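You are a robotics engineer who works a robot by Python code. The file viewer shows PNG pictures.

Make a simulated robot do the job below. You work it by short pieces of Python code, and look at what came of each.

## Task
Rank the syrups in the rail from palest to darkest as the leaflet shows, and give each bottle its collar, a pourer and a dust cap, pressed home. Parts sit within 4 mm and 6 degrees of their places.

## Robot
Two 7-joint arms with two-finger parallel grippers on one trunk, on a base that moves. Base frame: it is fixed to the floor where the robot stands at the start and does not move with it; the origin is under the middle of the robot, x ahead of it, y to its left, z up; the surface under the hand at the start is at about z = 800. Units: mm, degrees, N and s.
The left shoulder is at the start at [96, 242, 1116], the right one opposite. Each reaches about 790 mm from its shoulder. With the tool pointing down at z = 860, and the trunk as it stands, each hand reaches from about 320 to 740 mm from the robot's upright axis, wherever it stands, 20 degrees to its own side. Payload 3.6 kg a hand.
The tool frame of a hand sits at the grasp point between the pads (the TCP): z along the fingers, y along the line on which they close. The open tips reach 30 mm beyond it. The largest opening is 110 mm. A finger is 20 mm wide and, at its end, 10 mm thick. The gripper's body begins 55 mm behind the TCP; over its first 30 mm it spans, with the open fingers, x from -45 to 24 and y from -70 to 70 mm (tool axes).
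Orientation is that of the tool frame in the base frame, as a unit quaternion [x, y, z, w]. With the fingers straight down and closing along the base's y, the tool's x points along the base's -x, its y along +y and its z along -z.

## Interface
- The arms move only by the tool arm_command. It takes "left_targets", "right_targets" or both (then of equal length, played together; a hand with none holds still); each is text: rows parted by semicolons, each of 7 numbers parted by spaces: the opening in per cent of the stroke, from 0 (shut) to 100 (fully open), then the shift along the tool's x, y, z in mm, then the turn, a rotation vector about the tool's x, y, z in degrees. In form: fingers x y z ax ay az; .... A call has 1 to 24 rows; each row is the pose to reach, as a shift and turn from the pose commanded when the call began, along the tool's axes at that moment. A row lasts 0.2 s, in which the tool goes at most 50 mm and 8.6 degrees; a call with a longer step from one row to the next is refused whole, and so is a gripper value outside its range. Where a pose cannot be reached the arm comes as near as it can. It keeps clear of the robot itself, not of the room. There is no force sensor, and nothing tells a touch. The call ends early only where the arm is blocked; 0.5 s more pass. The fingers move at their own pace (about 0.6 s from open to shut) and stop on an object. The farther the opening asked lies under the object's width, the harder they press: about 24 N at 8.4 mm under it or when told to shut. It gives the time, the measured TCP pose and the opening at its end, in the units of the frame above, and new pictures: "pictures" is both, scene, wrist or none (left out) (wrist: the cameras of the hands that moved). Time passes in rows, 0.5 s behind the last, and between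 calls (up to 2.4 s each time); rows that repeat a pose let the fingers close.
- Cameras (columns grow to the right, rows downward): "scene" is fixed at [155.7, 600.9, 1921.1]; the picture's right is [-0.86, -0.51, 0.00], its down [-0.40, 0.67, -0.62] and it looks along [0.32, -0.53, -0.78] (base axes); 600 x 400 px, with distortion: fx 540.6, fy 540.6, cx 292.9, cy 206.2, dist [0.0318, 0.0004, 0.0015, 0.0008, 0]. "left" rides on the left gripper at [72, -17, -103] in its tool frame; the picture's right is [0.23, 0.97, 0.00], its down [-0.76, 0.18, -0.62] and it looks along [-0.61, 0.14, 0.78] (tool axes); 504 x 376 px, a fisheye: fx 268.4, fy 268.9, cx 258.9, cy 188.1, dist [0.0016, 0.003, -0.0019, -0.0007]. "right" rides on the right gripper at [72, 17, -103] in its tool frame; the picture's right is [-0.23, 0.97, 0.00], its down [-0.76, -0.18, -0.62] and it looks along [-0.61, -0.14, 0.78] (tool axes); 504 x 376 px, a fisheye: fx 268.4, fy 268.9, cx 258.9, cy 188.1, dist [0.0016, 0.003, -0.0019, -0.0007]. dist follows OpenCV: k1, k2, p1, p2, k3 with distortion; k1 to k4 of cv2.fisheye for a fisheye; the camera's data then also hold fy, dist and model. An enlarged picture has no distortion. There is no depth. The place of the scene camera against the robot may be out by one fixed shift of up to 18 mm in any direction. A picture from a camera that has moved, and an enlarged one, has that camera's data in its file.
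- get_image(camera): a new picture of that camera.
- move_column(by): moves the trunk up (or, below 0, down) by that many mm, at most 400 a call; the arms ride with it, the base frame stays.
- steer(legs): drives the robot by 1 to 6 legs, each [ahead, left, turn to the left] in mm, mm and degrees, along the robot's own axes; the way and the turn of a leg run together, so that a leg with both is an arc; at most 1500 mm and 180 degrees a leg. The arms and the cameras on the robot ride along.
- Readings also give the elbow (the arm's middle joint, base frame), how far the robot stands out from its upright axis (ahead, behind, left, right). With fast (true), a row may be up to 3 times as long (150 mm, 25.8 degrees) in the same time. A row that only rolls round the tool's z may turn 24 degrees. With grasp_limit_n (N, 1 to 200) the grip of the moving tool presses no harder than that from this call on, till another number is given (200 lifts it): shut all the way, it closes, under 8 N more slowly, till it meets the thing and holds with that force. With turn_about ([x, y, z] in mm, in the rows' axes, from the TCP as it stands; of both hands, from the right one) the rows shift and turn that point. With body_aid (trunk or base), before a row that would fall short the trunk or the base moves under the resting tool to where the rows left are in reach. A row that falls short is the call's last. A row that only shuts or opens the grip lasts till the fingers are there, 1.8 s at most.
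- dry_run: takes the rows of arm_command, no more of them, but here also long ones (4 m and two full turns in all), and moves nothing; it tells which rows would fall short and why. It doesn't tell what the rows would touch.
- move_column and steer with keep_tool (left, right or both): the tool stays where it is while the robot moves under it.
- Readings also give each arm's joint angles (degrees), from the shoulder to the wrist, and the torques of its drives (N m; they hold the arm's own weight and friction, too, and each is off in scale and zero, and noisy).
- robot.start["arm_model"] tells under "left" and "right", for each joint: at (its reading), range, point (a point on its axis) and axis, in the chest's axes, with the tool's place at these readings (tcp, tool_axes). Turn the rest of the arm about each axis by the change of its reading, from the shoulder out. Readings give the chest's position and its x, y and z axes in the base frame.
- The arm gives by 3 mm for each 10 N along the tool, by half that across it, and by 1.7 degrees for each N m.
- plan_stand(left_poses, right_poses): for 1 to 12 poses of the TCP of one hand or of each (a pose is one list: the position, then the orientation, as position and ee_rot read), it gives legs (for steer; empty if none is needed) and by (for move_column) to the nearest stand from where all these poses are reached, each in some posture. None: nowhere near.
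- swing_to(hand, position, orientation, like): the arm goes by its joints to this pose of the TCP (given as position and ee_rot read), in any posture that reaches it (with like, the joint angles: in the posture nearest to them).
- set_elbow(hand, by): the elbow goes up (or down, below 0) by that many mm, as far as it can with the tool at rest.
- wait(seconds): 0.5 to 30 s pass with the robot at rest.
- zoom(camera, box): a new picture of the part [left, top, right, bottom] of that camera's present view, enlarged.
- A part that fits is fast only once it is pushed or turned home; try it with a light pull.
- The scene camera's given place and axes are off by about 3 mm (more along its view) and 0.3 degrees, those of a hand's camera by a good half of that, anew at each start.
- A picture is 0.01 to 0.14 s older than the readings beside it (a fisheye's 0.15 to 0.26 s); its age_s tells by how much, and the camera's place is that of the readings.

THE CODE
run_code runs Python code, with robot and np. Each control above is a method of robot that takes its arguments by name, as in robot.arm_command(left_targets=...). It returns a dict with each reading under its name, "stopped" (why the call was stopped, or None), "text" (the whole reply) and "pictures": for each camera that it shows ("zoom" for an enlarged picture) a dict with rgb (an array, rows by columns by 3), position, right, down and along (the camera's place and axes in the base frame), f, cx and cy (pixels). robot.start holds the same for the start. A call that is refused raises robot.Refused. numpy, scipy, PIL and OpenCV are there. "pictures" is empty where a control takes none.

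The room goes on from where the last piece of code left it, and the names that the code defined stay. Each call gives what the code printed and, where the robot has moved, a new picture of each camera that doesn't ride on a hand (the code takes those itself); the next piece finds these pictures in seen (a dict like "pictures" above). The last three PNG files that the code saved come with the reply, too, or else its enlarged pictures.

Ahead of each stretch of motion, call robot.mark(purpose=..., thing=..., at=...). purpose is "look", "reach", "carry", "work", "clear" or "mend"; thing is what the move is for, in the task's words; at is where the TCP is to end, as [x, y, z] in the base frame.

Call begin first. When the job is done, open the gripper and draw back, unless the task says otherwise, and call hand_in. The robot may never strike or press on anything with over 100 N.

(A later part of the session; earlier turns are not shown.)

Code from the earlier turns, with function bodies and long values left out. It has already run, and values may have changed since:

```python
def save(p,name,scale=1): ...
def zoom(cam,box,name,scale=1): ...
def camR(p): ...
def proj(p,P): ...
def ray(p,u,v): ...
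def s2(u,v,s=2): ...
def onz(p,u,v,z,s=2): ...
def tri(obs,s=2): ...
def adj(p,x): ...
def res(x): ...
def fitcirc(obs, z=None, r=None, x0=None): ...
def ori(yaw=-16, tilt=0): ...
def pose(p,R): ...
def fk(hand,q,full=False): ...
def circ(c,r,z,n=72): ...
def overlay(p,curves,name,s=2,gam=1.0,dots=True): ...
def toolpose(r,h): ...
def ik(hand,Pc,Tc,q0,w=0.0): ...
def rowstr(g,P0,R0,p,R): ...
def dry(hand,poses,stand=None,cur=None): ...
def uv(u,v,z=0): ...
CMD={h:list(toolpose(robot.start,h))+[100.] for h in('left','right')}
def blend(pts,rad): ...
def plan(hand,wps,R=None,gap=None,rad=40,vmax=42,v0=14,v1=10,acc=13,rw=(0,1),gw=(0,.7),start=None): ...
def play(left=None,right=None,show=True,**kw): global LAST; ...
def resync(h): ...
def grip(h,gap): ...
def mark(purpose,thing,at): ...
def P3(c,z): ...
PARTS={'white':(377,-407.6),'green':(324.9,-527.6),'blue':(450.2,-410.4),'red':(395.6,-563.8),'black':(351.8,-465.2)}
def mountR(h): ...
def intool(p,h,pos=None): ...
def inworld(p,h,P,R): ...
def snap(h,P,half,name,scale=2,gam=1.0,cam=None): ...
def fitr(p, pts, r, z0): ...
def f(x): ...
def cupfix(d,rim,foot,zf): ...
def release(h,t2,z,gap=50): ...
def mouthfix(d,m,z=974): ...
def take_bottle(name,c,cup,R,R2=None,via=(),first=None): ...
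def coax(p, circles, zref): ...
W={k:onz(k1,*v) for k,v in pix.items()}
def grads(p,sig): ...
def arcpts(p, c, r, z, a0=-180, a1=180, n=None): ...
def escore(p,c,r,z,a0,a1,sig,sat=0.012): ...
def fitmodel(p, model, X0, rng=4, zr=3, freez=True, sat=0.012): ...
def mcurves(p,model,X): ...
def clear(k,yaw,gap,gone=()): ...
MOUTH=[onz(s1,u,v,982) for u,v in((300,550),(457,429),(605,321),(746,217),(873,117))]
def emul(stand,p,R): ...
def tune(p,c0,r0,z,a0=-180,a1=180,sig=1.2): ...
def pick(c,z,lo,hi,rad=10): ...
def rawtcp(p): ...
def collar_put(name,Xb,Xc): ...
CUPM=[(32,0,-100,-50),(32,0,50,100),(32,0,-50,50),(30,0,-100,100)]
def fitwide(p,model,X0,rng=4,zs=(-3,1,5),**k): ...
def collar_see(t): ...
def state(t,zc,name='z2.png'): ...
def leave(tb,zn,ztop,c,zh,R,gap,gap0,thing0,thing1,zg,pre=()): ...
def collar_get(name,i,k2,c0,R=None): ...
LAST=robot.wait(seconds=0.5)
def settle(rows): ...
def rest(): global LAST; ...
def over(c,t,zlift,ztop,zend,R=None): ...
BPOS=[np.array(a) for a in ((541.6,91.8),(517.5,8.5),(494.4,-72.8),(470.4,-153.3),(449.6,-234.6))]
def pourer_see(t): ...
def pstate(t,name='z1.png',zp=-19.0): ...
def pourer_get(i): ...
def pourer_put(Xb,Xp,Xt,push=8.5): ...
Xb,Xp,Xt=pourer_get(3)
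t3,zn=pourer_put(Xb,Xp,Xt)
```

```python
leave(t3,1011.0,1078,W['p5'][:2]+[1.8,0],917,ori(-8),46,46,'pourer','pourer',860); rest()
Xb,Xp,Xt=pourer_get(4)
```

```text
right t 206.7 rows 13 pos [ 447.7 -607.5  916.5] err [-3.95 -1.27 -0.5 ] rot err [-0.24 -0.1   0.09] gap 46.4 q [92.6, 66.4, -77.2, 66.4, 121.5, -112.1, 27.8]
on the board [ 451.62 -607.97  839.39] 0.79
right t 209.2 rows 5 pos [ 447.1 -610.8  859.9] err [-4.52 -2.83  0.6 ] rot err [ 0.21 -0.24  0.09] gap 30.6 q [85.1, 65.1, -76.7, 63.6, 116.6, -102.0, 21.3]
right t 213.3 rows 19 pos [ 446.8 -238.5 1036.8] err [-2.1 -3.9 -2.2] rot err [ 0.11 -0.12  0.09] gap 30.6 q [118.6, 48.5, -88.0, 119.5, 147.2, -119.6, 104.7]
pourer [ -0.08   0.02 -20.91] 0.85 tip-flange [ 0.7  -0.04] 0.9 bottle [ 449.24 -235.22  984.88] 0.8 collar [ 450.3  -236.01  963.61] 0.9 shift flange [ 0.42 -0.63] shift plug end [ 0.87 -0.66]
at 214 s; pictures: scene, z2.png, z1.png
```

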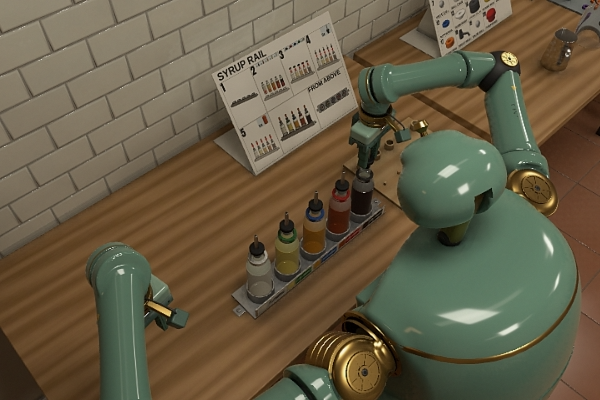

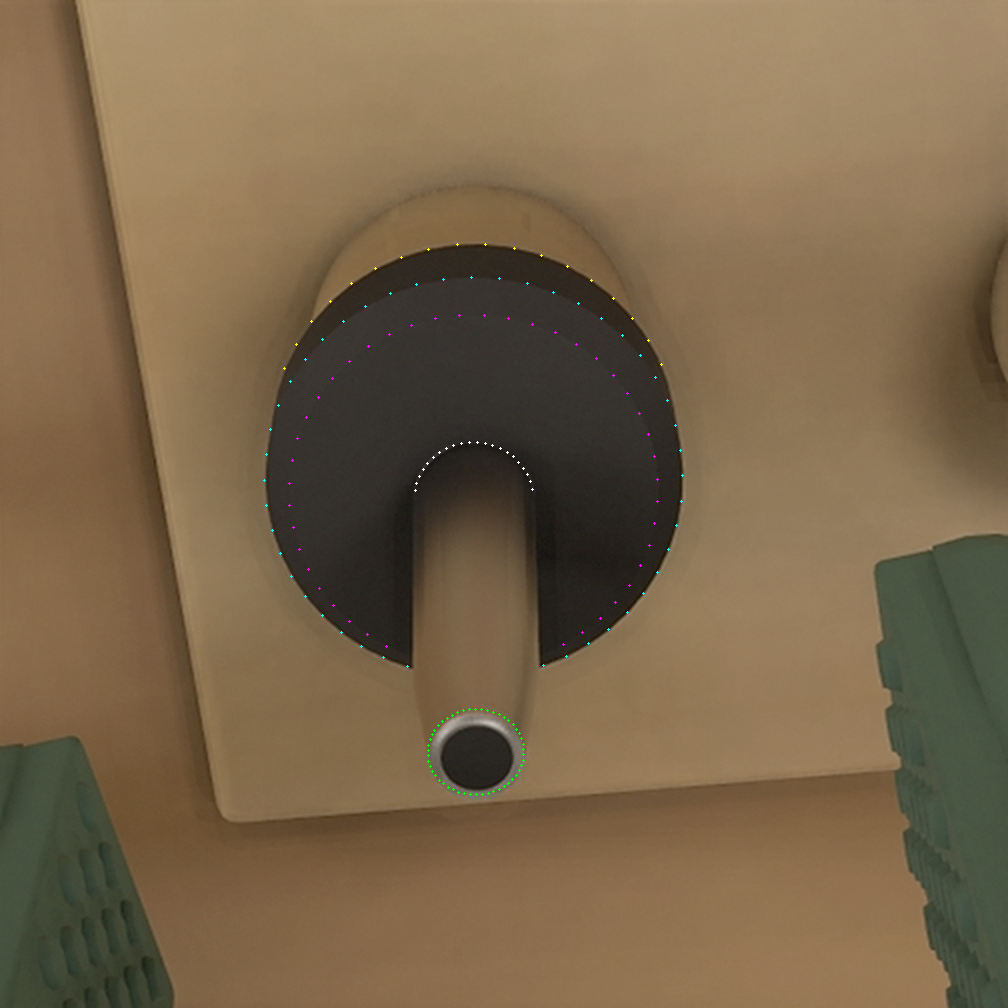

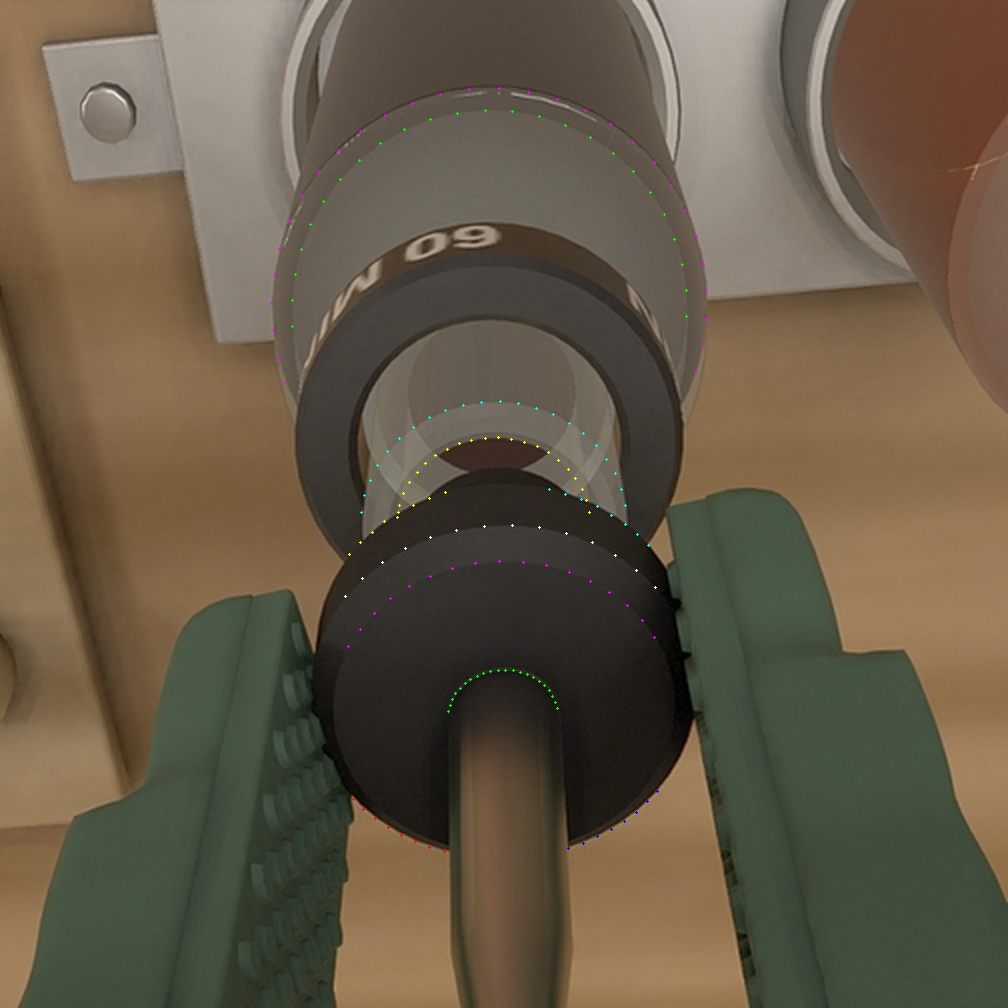

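```python
t3,zn=pourer_put(Xb,Xp,Xt); print(zn)
s3_=snap('scene',P3((MOUTH[4]+MOUTH[3])/2,990),30,'z3.png',gam=.6)
gone=list(PARTS)+['p1','p2','p3','p4','p5']
for k in ('c4','c5'): print(k,[(y,*clear(k,y,28,gone)) for y in range(-16,75,10)])
```

```text
right t 216.7 rows 12 pos [ 448.4 -239.9 1017.3] err [-1.13 -4.65 -0.7 ] rot err [0.12 0.11 0.09] gap 30.6 q [115.8, 48.8, -88.5, 120.1, 143.4, -117.7, 103.5]
zn 1012.5001646090255
pourer [  0.01   0.   -21.07] 0.85 mouth(liq) [ 448.86 -235.17  988.03] 0.82 mouth(collar) [ 450.02 -236.    989.7 ] 0.88 rim [ 446.81 -234.86  841.36] 0.93
  flange gap 1.7 0.0 bottle lift 5.4 hand over aim -0.9 [13.23, -1.57, 9.51, -2.22, -0.27, 0.16, -0.03]
1011.970978251761
c4 [(-16, np.float64(10.0), 'g3'), (-6, np.float64(13.0), 'g3'), (4, np.float64(10.3), 'g3'), (14, np.float64(7.3), 'g3'), (24, np.float64(4.3), 'g3'), (34, np.float64(1.3), 'g3'), (44, np.float64(-1.3), 'g3'), (54, np.float64(-3.8), 'g3'), (64, np.float64(-3.8), 'g3'), (74, np.float64(-3.8), 'g3')]
c5 [(-16, np.float64(0.4), 'g4'), (-6, np.float64(1.8), 'g4'), (4, np.float64(3.4), 'g4'), (14, np.float64(5.3), 'g4'), (24, np.float64(7.3), 'g4'), (34, np.float64(9.4), 'g4'), (44, np.float64(9.1), 'g4'), (54, np.float64(7.0), 'g4'), (64, np.float64(5.0), 'g4'), (74, np.float64(3.2), 'g4')]
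at 217 s; pictures: scene, z1.png, z3.png
```

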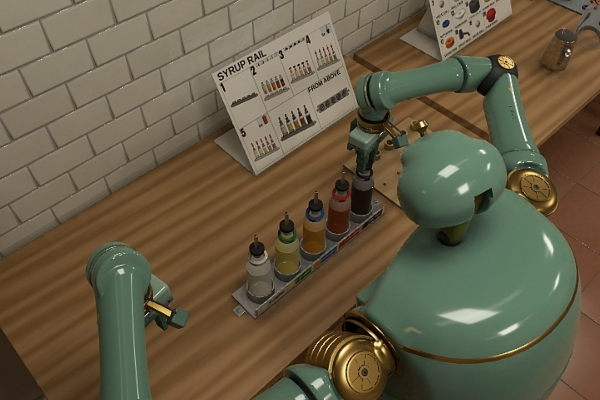

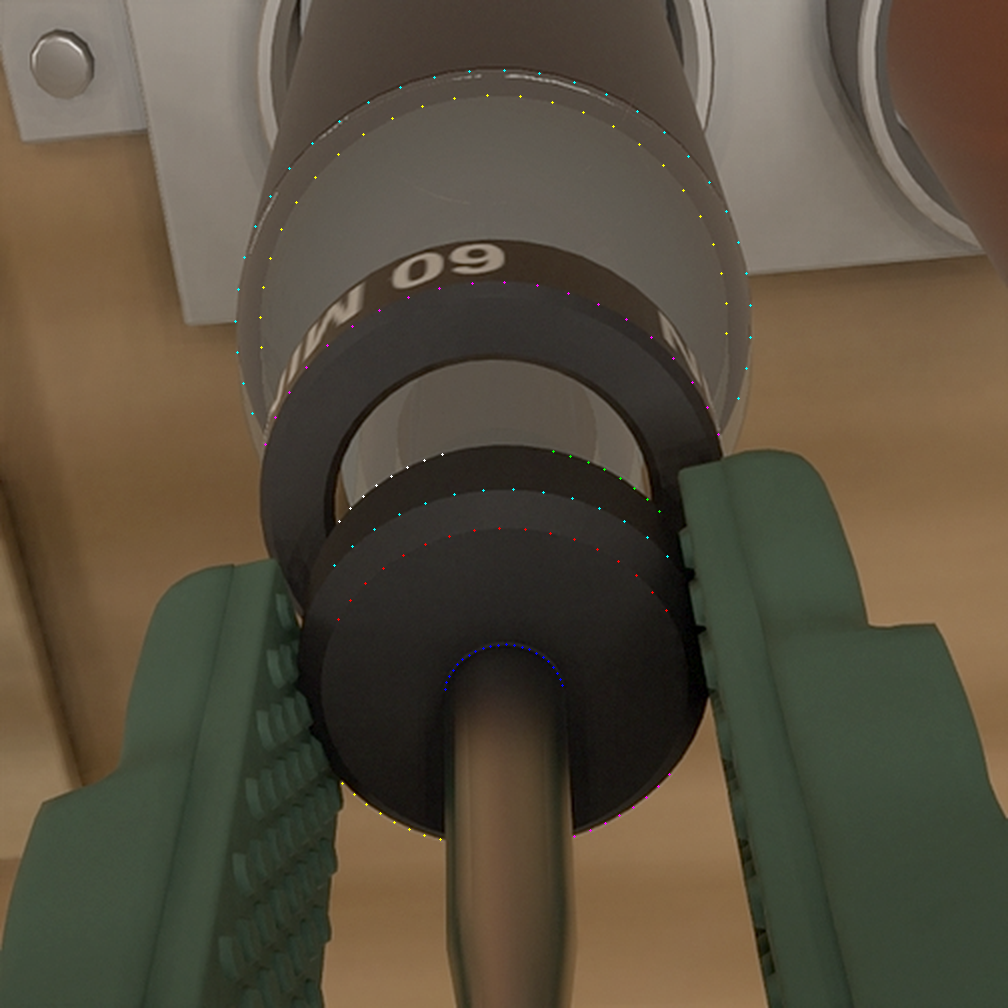

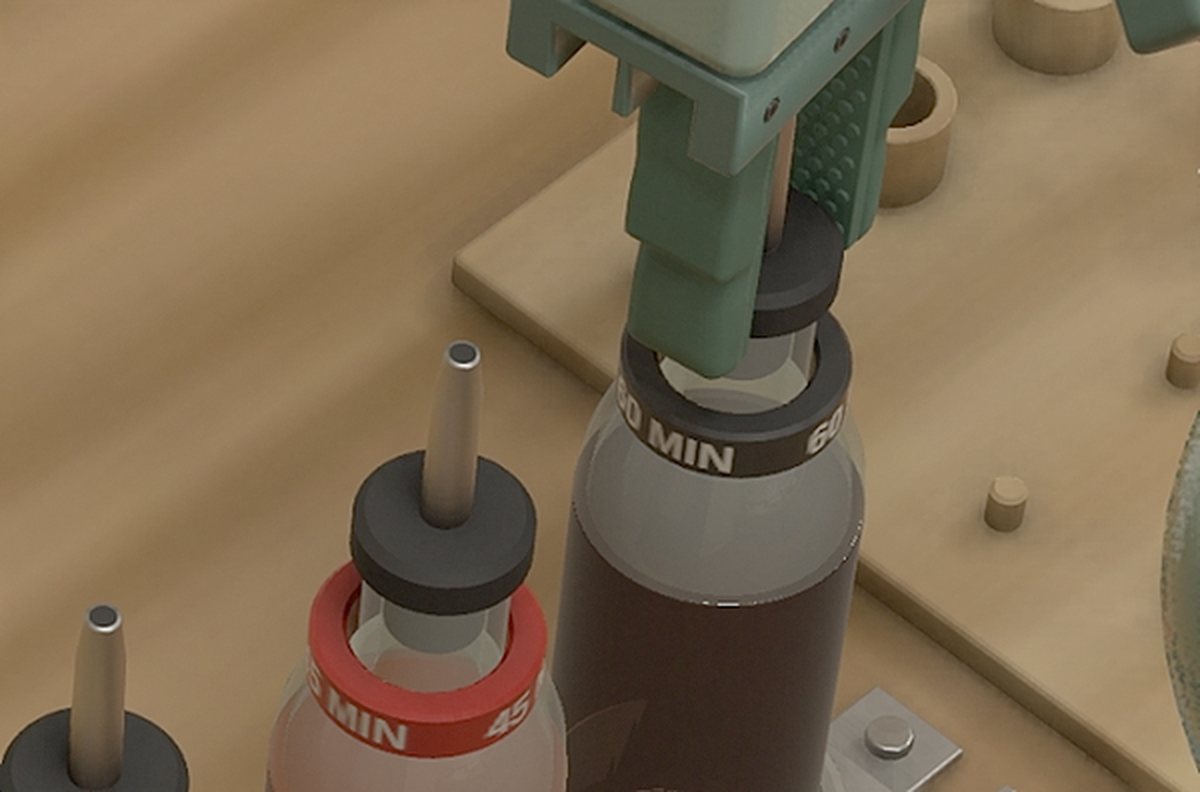

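```python
c=W['c1'][:2]+[1.5,0.5]
leave(t3,1012.2,1078,c,885,ori(-8),30,46,'pourer','dust cap',852); rest()
k2=snap('right',P3(c,826),42,'z1.png',gam=.85)
s3_=snap('scene',P3(MOUTH[2],980),70,'z3.png',gam=.7)
```

```text
right t 220.7 rows 8 pos [ 383.4 -364.1  882.4] err [-2.09 -5.69 -2.6 ] rot err [-0.02 -0.23  0.2 ] gap 29.2 q [93.1, 75.6, -89.3, 126.5, 114.9, -102.1, 74.8]
at 221 s; pictures: scene, z1.png, z3.png
```

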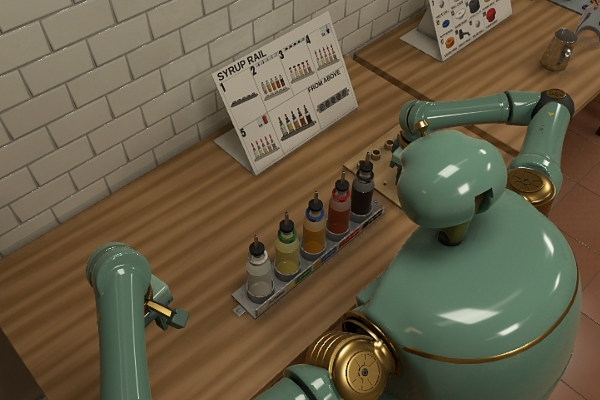

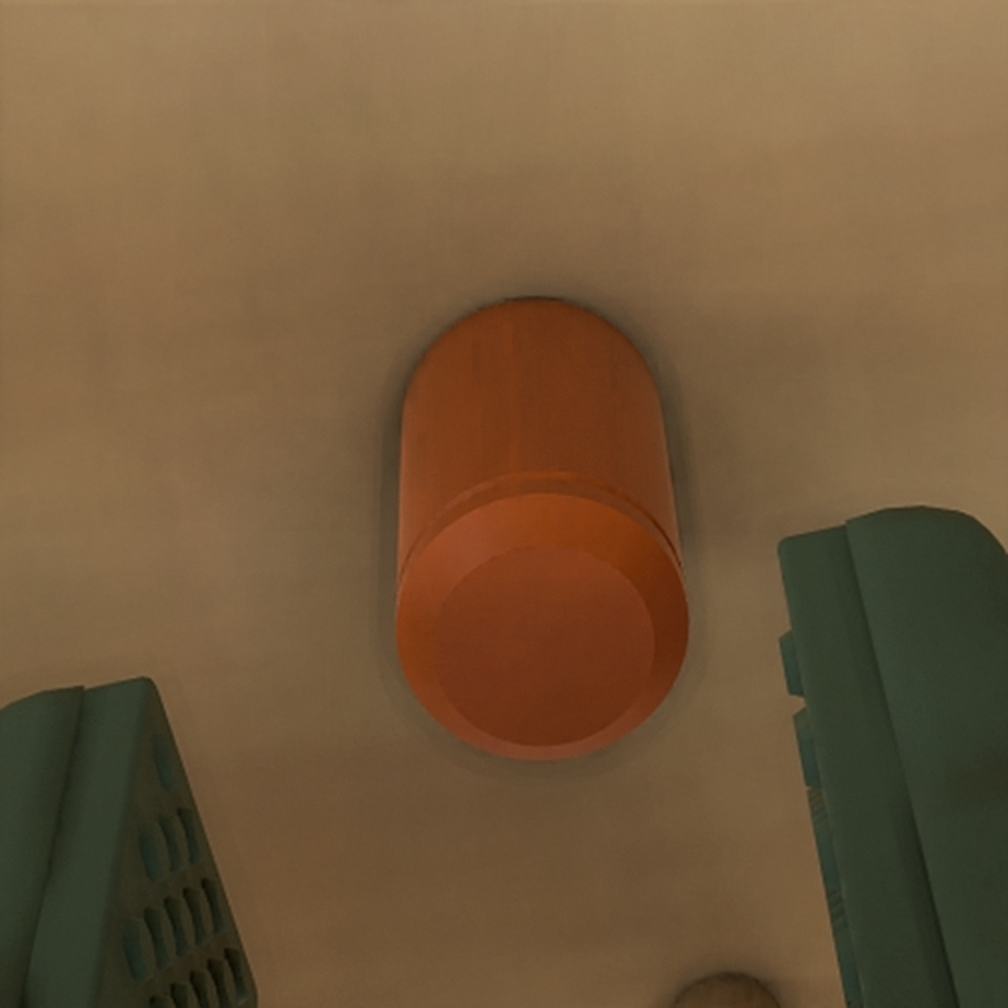

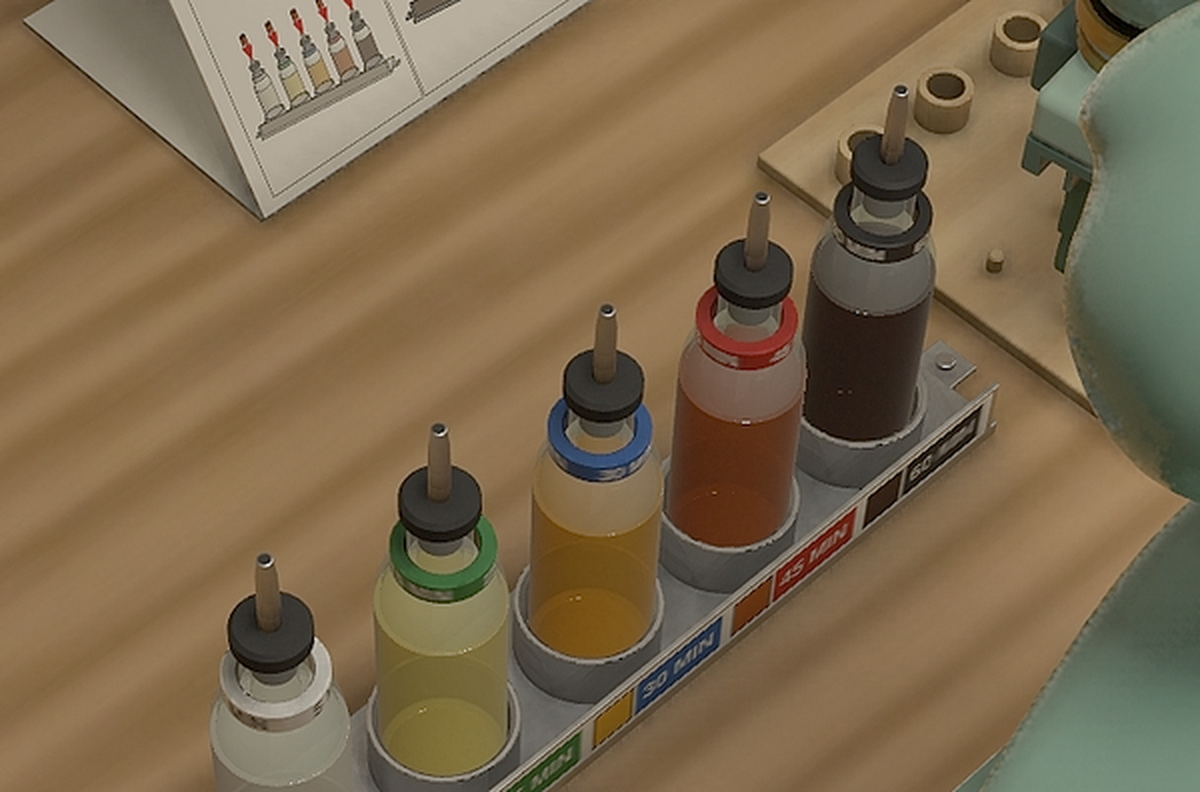

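```python
cx=coax(k2,{'bot':[(405,400),(430,345),(480,309),(535,297),(590,309),(638,345),(660,395)],
'sh':[(396,625),(440,530),(542,492),(645,528),(689,622),(645,722),(543,760),(440,724)],
'top':[(436,648),(466,576),(544,546),(622,574),(654,645),(622,717),(545,746),(468,718)]},811)
print(cx)
ax,cs,_=cx; sc_=8.0/cs['sh'][0]; camz=k2['position'][2]
print({k:(v[0]*sc_,camz-(camz-v[1])*sc_) for k,v in cs.items()})
```

```text
(array([ 386.32, -356.17]), {'bot': array([  8.09, 811.  ]), 'sh': array([  8.09, 838.64]), 'top': array([  5.98, 840.77])}, np.float64(0.11))
{'bot': (np.float64(8.0), np.float64(812.9679879699952)), 'sh': (np.float64(8.0), np.float64(840.3004972406998)), 'top': (np.float64(5.913473423980223), np.float64(842.4068013198098))}
at 221 s; pictures: none, as the robot has not moved
```

```python
CAPM=[(8,0,-180,180),(5.92,2.1,-180,180),(8,-27.35,-70,70)]
SPM=[(16,0,-140,140),(16.05,-7.1,-65,65),(14,2.15,-120,120),(4.5,2.25,-80,80)]
def cap_get(i,R=None):
    c=CMD['right'][0][:2]
    k2=snap('right',P3(c,826),42,None)
    X,sc=fitmodel(k2,CAPM,P3(c,839.5),rng=5,zr=3); print('on the board',X,sc); assert sc>.55
    overlay(k2,mcurves(k2,CAPM,X),'z2.png',gam=.8)
    pick(X[:2],.5*(X[2]+839.3)+13,13,17.5)
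    t=BPOS[i]
    mark('carry','dust cap',P3(t,1046))
    play(right=over(X,t,905,1106,1092,R)); rest(); assert LAST['right_finger_gap']>13
    return cap_see(t)
def cap_see(t,tip=True):
    P0=CMD['right'][0]
    h=snap('right',P3(t,(P0[2]-13+990)/2-3),52,None); hb=snap('right',P0-[0,0,25],42,None)
    Xc,sc=fitmodel(hb,[(8,0,-60,60),(8,0,120,240),(5.92,2.1,-180,180),(8,-27.35,-60,60)],P0-[0,0,13],rng=2.5,zr=3)
    Xs,ss=fitmodel(hb,[(8,0,-60,60),(8,0,120,240),(5.92,2.1,-180,180)],Xc,rng=.5,freez=False)
    Xe,se=fitmodel(hb,[(8,0,-65,65)],Xc-[0,0,27.35],rng=1,freez=False)
    Xf,sf=fitwide(h,SPM,P3(t,990.5),rng=4,zs=(-1.5,1.5))
    print('cap',Xc-P0,sc,'end-top',(Xe-Xs)[:2],'flange',Xf,sf)
    cur=mcurves(h,SPM,Xf)+mcurves(h,CAPM,Xc); Xt=Xf+[0,0,41.5]
    if tip:
        Xt,st=fitmodel(h,[(3.05,0,-110,110),(2.35,0,-100,100)],Xt,rng=2,freez=False); print('tip-flange',(Xt-Xf)[:2],st)
        cur+=mcurves(h,[(3.05,0,-110,110)],Xt)
    print('shift',(Xt-Xe)[:2],'clear by',Xe[2]-Xt[2])
    overlay(h,cur,'z1.png',gam=.75)
    return Xc,Xe,Xf,Xt
BPOS=[np.array(a) for a in ((541.3,92.3),(518.1,9.6),(493.8,-72.0),(470.0,-154.2),(449.2,-235.2))]
Xc,Xe,Xf,Xt=cap_get(0)
s3_=snap('scene',P3(MOUTH[0],1030),18,'z3.png',gam=.7)
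```

```text
on the board [ 385.55 -355.99  840.19] 0.82
right t 222.7 rows 4 pos [ 382.4 -359.7  851.3] err [-3.15 -3.71 -1.44] rot err [-0.14 -0.33  0.2 ] gap 15.0 q [88.6, 74.4, -90.6, 125.7, 108.1, -97.0, 73.4]
right t 226.9 rows 19 pos [ 538.7   88.9 1090.3] err [-2.6 -3.4 -1.7] rot err [-0.14 -0.33  0.2 ] gap 15.0 q [128.2, -14.8, -89.9, 66.2, 153.6, -115.2, 111.9]
cap [  0.55  -0.06 -13.41] 0.86 end-top [ 0.11 -0.1 ] flange [541.14  91.68 991.48] 0.88
tip-flange [ 0.42 -0.22] 0.92
shift [-0.4  -0.69] clear by 18.260917357554717
at 227 s; pictures: scene, z2.png, z1.png, z3.png
```

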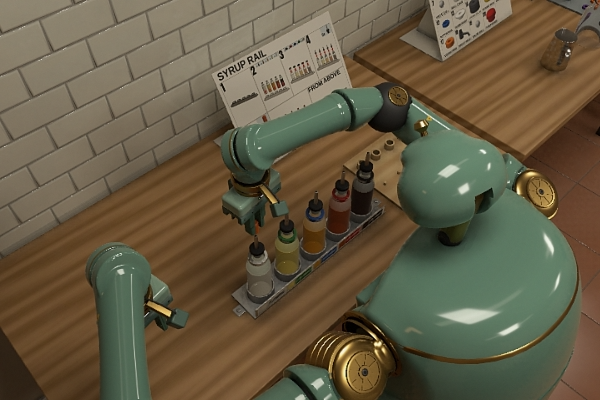

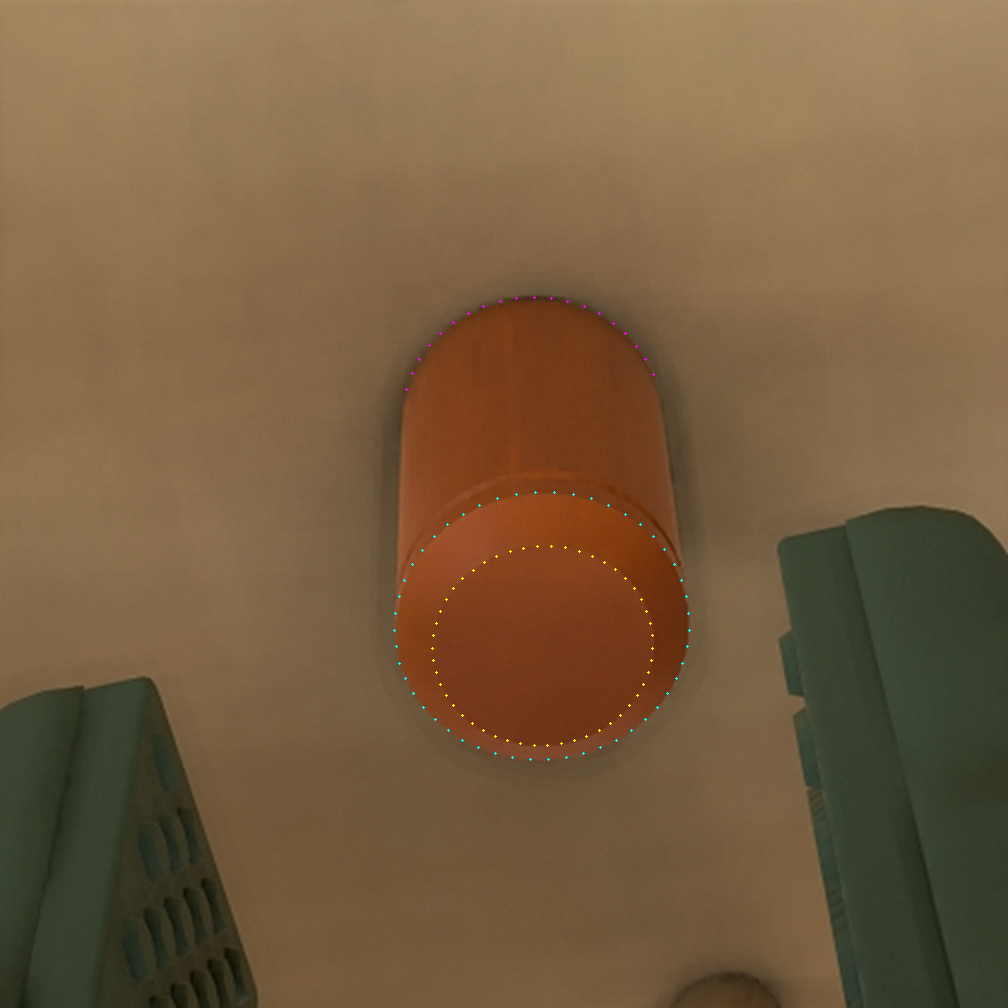

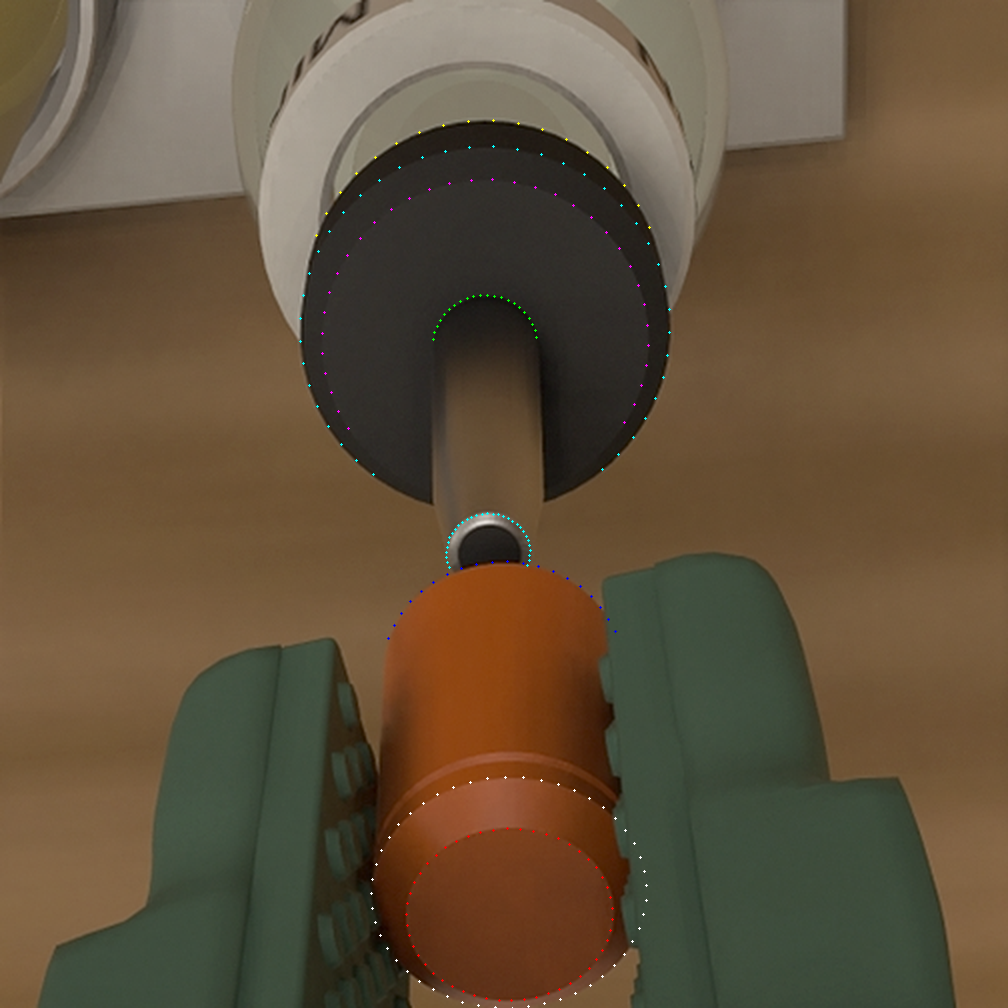

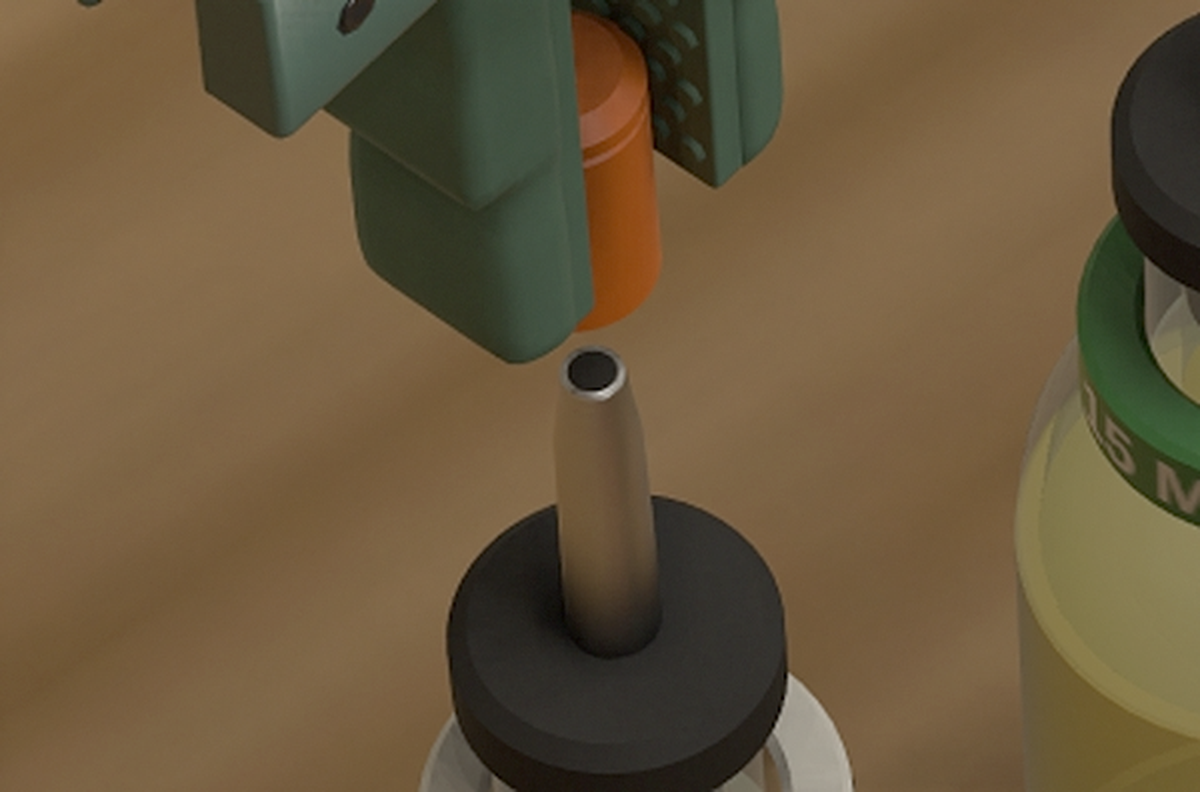

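```python
P0=CMD['right'][0]; R0=CMD['right'][1]; t3=P0[:2]+(Xt-Xe)[:2]; ztouch=P0[2]-(Xe[2]-Xt[2]); print(ztouch)
mark('work','dust cap',P3(t3,ztouch-25))
play(right=plan('right',[P3(t3,P0[2]-5),P3(t3,ztouch-5)],rad=3,v0=5,v1=3,acc=2,vmax=7)); rest()
def cstate(t,name='z1.png',zf=991,zs=(-1.5,1.5)):
    P0=CMD['right'][0]
    h=snap('right',P3(t,(P0[2]-13+zf)/2-3),52,None); hb=snap('right',P0-[0,0,25],42,None); hh=snap('right',P3(t,850),42,None)
    Xc,sc=fitwide(hb,[(8,0,-60,60),(8,0,120,240),(5.92,2.1,-180,180),(8,-27.35,-45,45)],P0-[0,0,13],rng=2,zs=(0,4))
    Xf,sf=fitwide(h,[(16,0,-85,85),(16.05,-7.1,-65,65),(14,2.15,-70,70),(4.5,2.25,-60,60)],P3(t,zf),rng=2.5,zs=zs)
    Xr,sr=fitwide(hh,CUPM,P3(t,zf-150),rng=2.5,zs=(-3,0,3))
    print('cap',Xc-P0,sc,'flange',Xf,sf,'rim',Xr,sr)
    print('  on spout by',round(Xf[2]+41.5-(Xc[2]-27.35),1),'offset',(Xc-Xf)[:2],'flange-rim',round(Xf[2]-Xr[2],1),LAST['right_joint torques'])
    overlay(h,mcurves(h,SPM,Xf)+mcurves(h,CAPM,Xc),name,gam=.75); return Xc,Xf,Xr
_=cstate(t3)
s3_=snap('scene',P3(MOUTH[0],1030),18,'z3.png',gam=.7)
```

```text
1073.7390826424453
right t 228.8 rows 5 pos [ 539.2   88.6 1069.3] err [-1.7  -3.01  0.56] rot err [-0.02 -0.23  0.09] gap 15.0 q [125.7, -14.3, -90.9, 68.7, 150.1, -112.3, 111.7]
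cap [  0.47  -0.02 -13.28] 0.87 flange [540.23  92.   991.29] 0.87 rim [539.86  91.7  839.98] 0.93
  on spout by 4.7 offset [ 1.14 -0.41] flange-rim 151.3 [13.1, 4.33, 7.45, -3.01, -0.03, 0.2, -0.07]
at 229 s; pictures: scene, z1.png, z3.png
```

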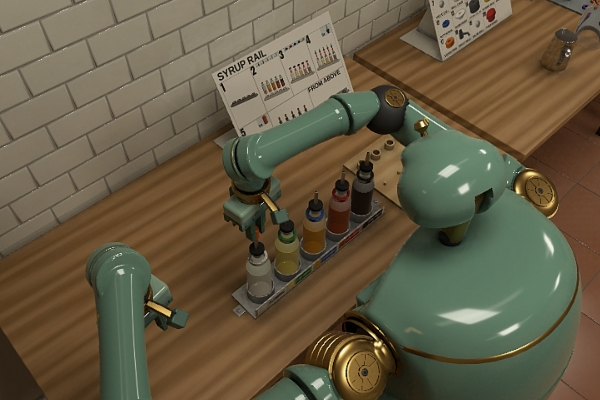

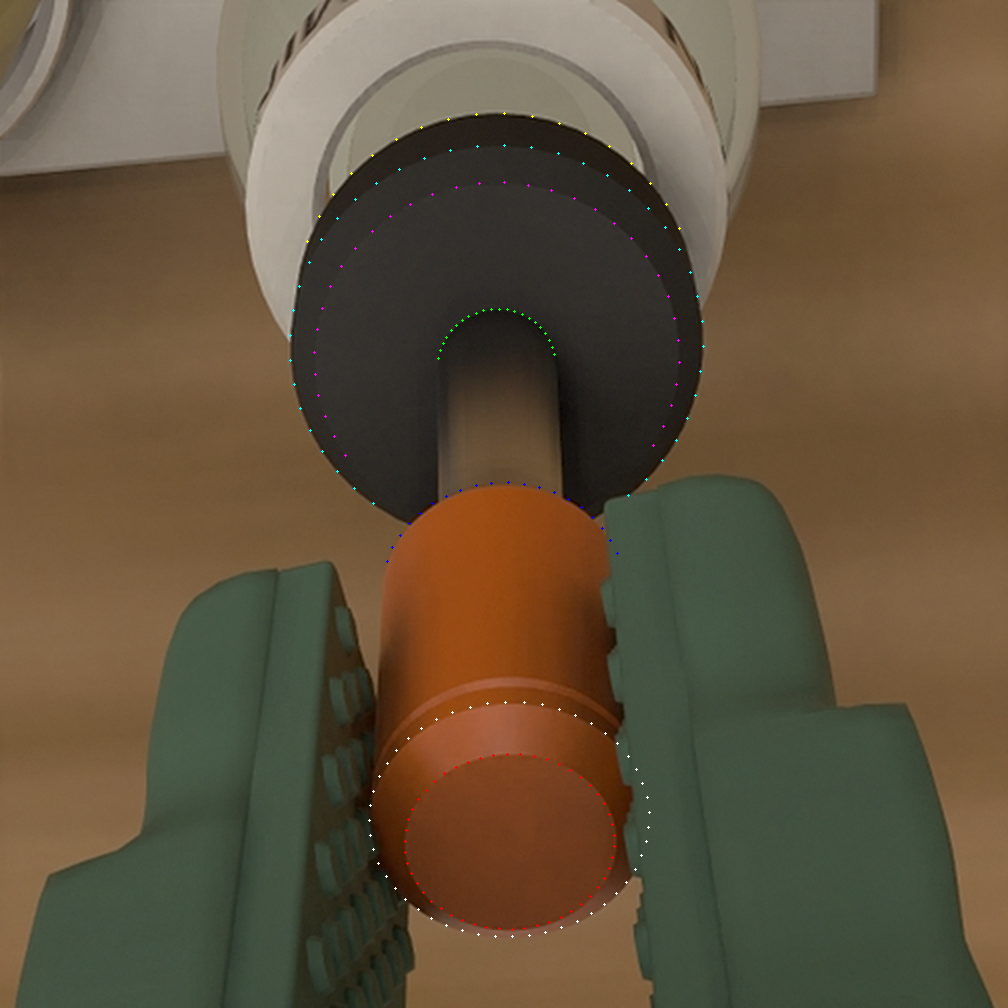

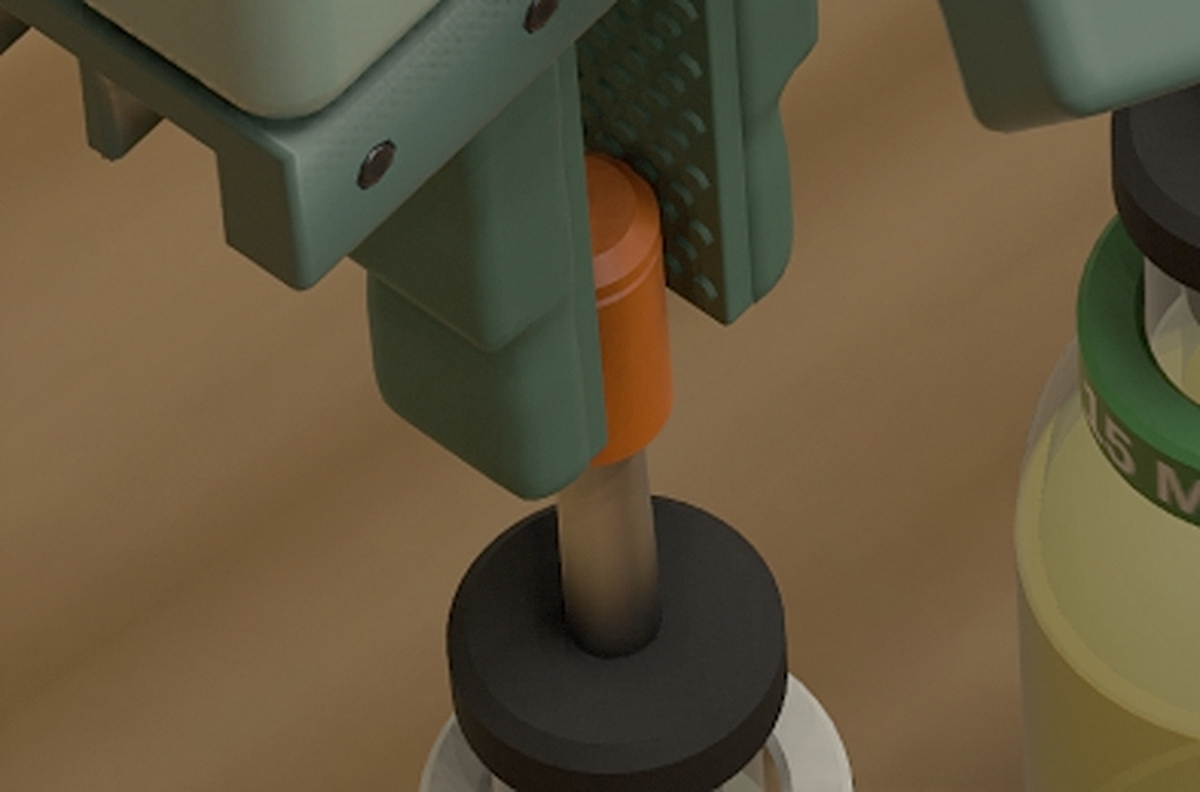

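```python
t3=t3+[-.7,.2]
play(right=plan('right',[P3(t3,ztouch-32)],v0=5,v1=2.5,acc=2,vmax=8)); rest()
_=cstate(t3,zf=986,zs=(-3,0,3))
s3_=snap('scene',P3(MOUTH[0],1020),18,'z3.png',gam=.7)
```

```text
right t 230.8 rows 6 pos [ 537.2   88.4 1045.6] err [-3.   -3.41  3.86] rot err [ 0.07 -0.58  0.09] gap 15.5 q [123.2, -13.8, -92.0, 71.2, 146.4, -109.3, 111.6]
cap [  0.48  -0.   -10.36] 0.89 flange [540.95  91.51 986.  ] 0.83 rim [539.68  90.92 835.76] 0.93
  on spout by 23.5 offset [-0.27  0.3 ] flange-rim 150.2 [8.54, 1.54, 3.76, -1.41, 0.13, 0.29, -0.04]
at 231 s; pictures: scene, z1.png, z3.png
```

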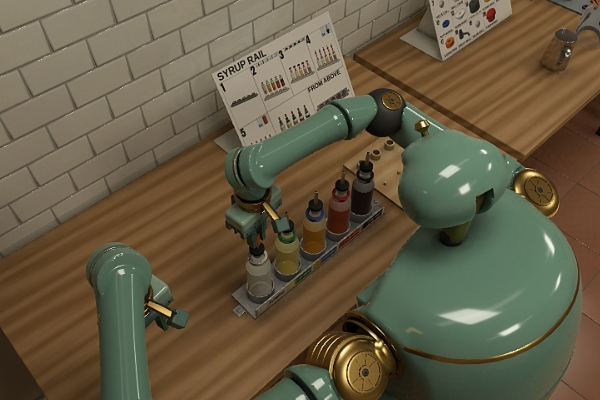

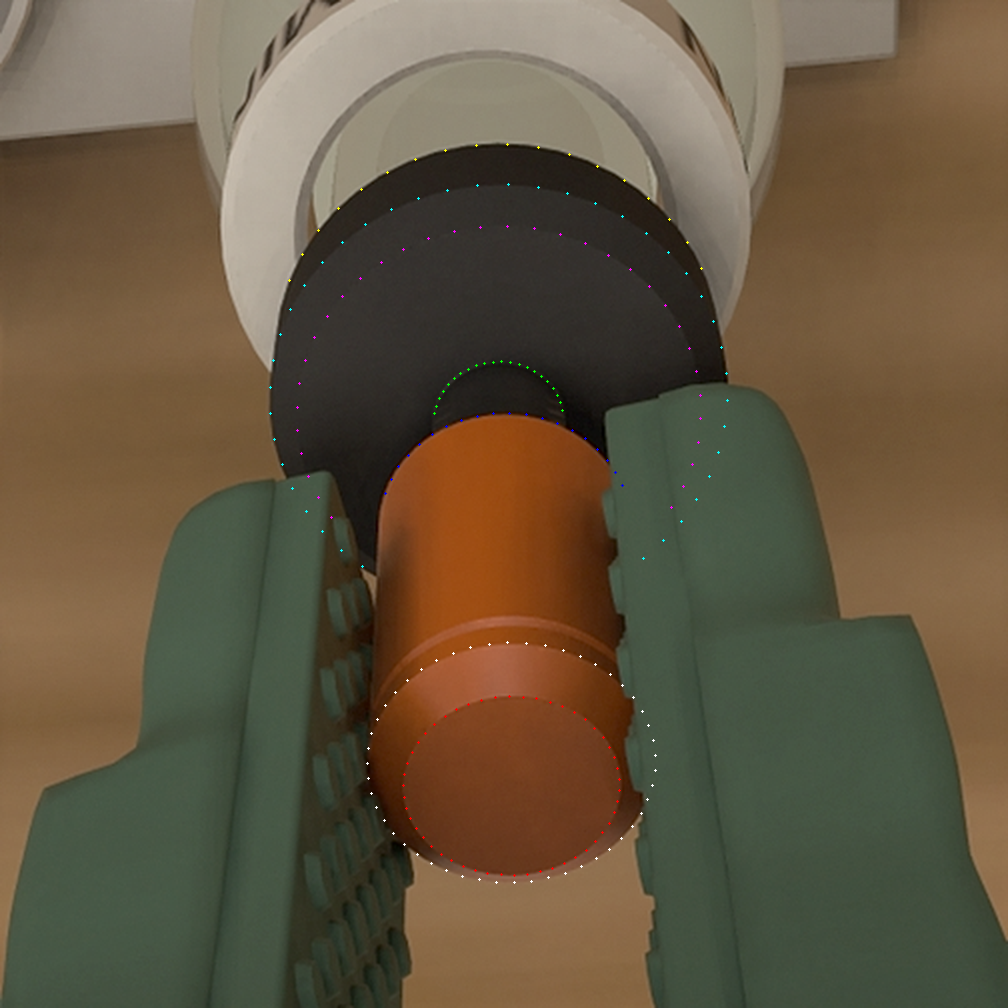

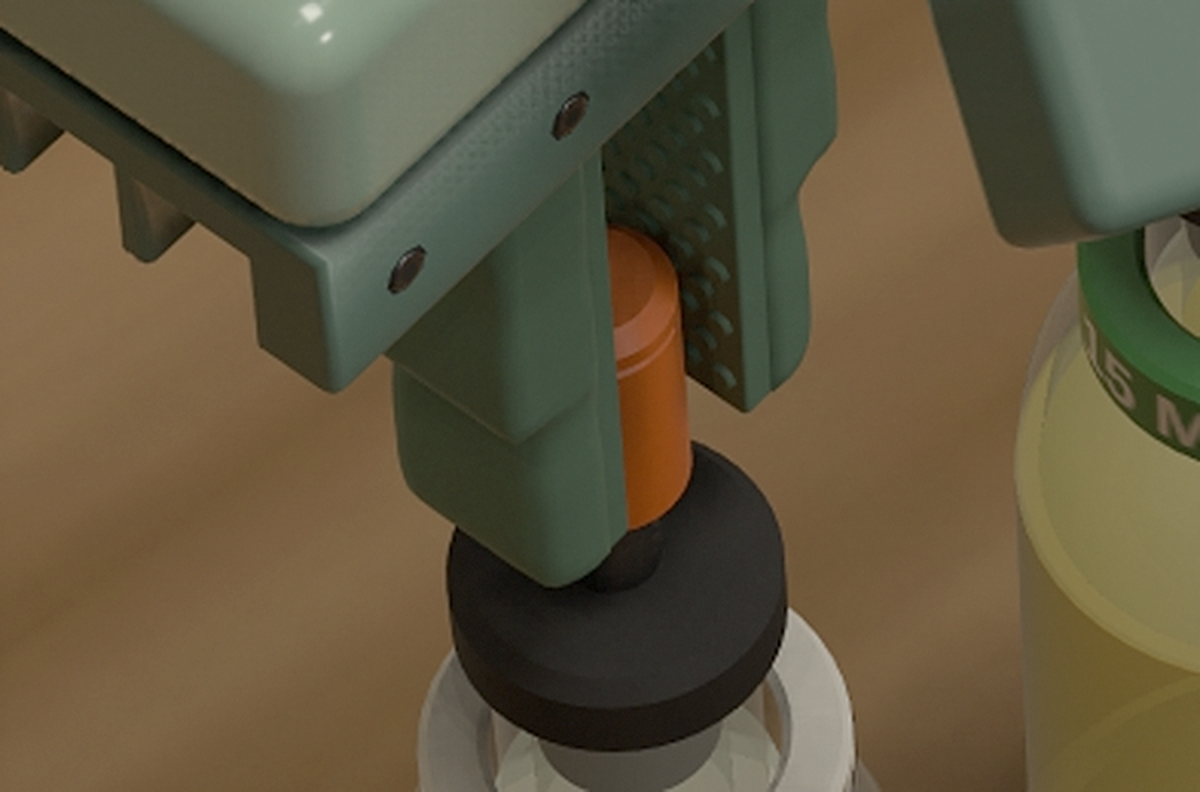

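```python
zn=ztouch-32+5.2
play(right=[[P3(t3,z),R0,0.] for z in (zn,zn+3.5,zn+5.5)]); rest()
_=cstate(t3,zf=994,zs=(-3,0,3))
s3_=snap('scene',P3(MOUTH[0],1020),18,'z3.png',gam=.7)
```

```text
right t 232.4 rows 3 pos [ 537.4   86.6 1050.4] err [-2.8  -5.21 -2.04] rot err [-0.13 -0.22  0.2 ] gap 15.1 q [123.9, -13.7, -91.8, 71.1, 147.4, -109.9, 111.7]
cap [  0.47   0.01 -10.31] 0.89 flange [540.87  91.64 997.  ] 0.83 rim [540.85  91.87 842.54] 0.92
  on spout by 23.7 offset [-0.2   0.18] flange-rim 154.5 [14.21, 4.41, 8.65, -3.29, -0.06, 0.17, -0.05]
at 233 s; pictures: scene, z1.png, z3.png
```

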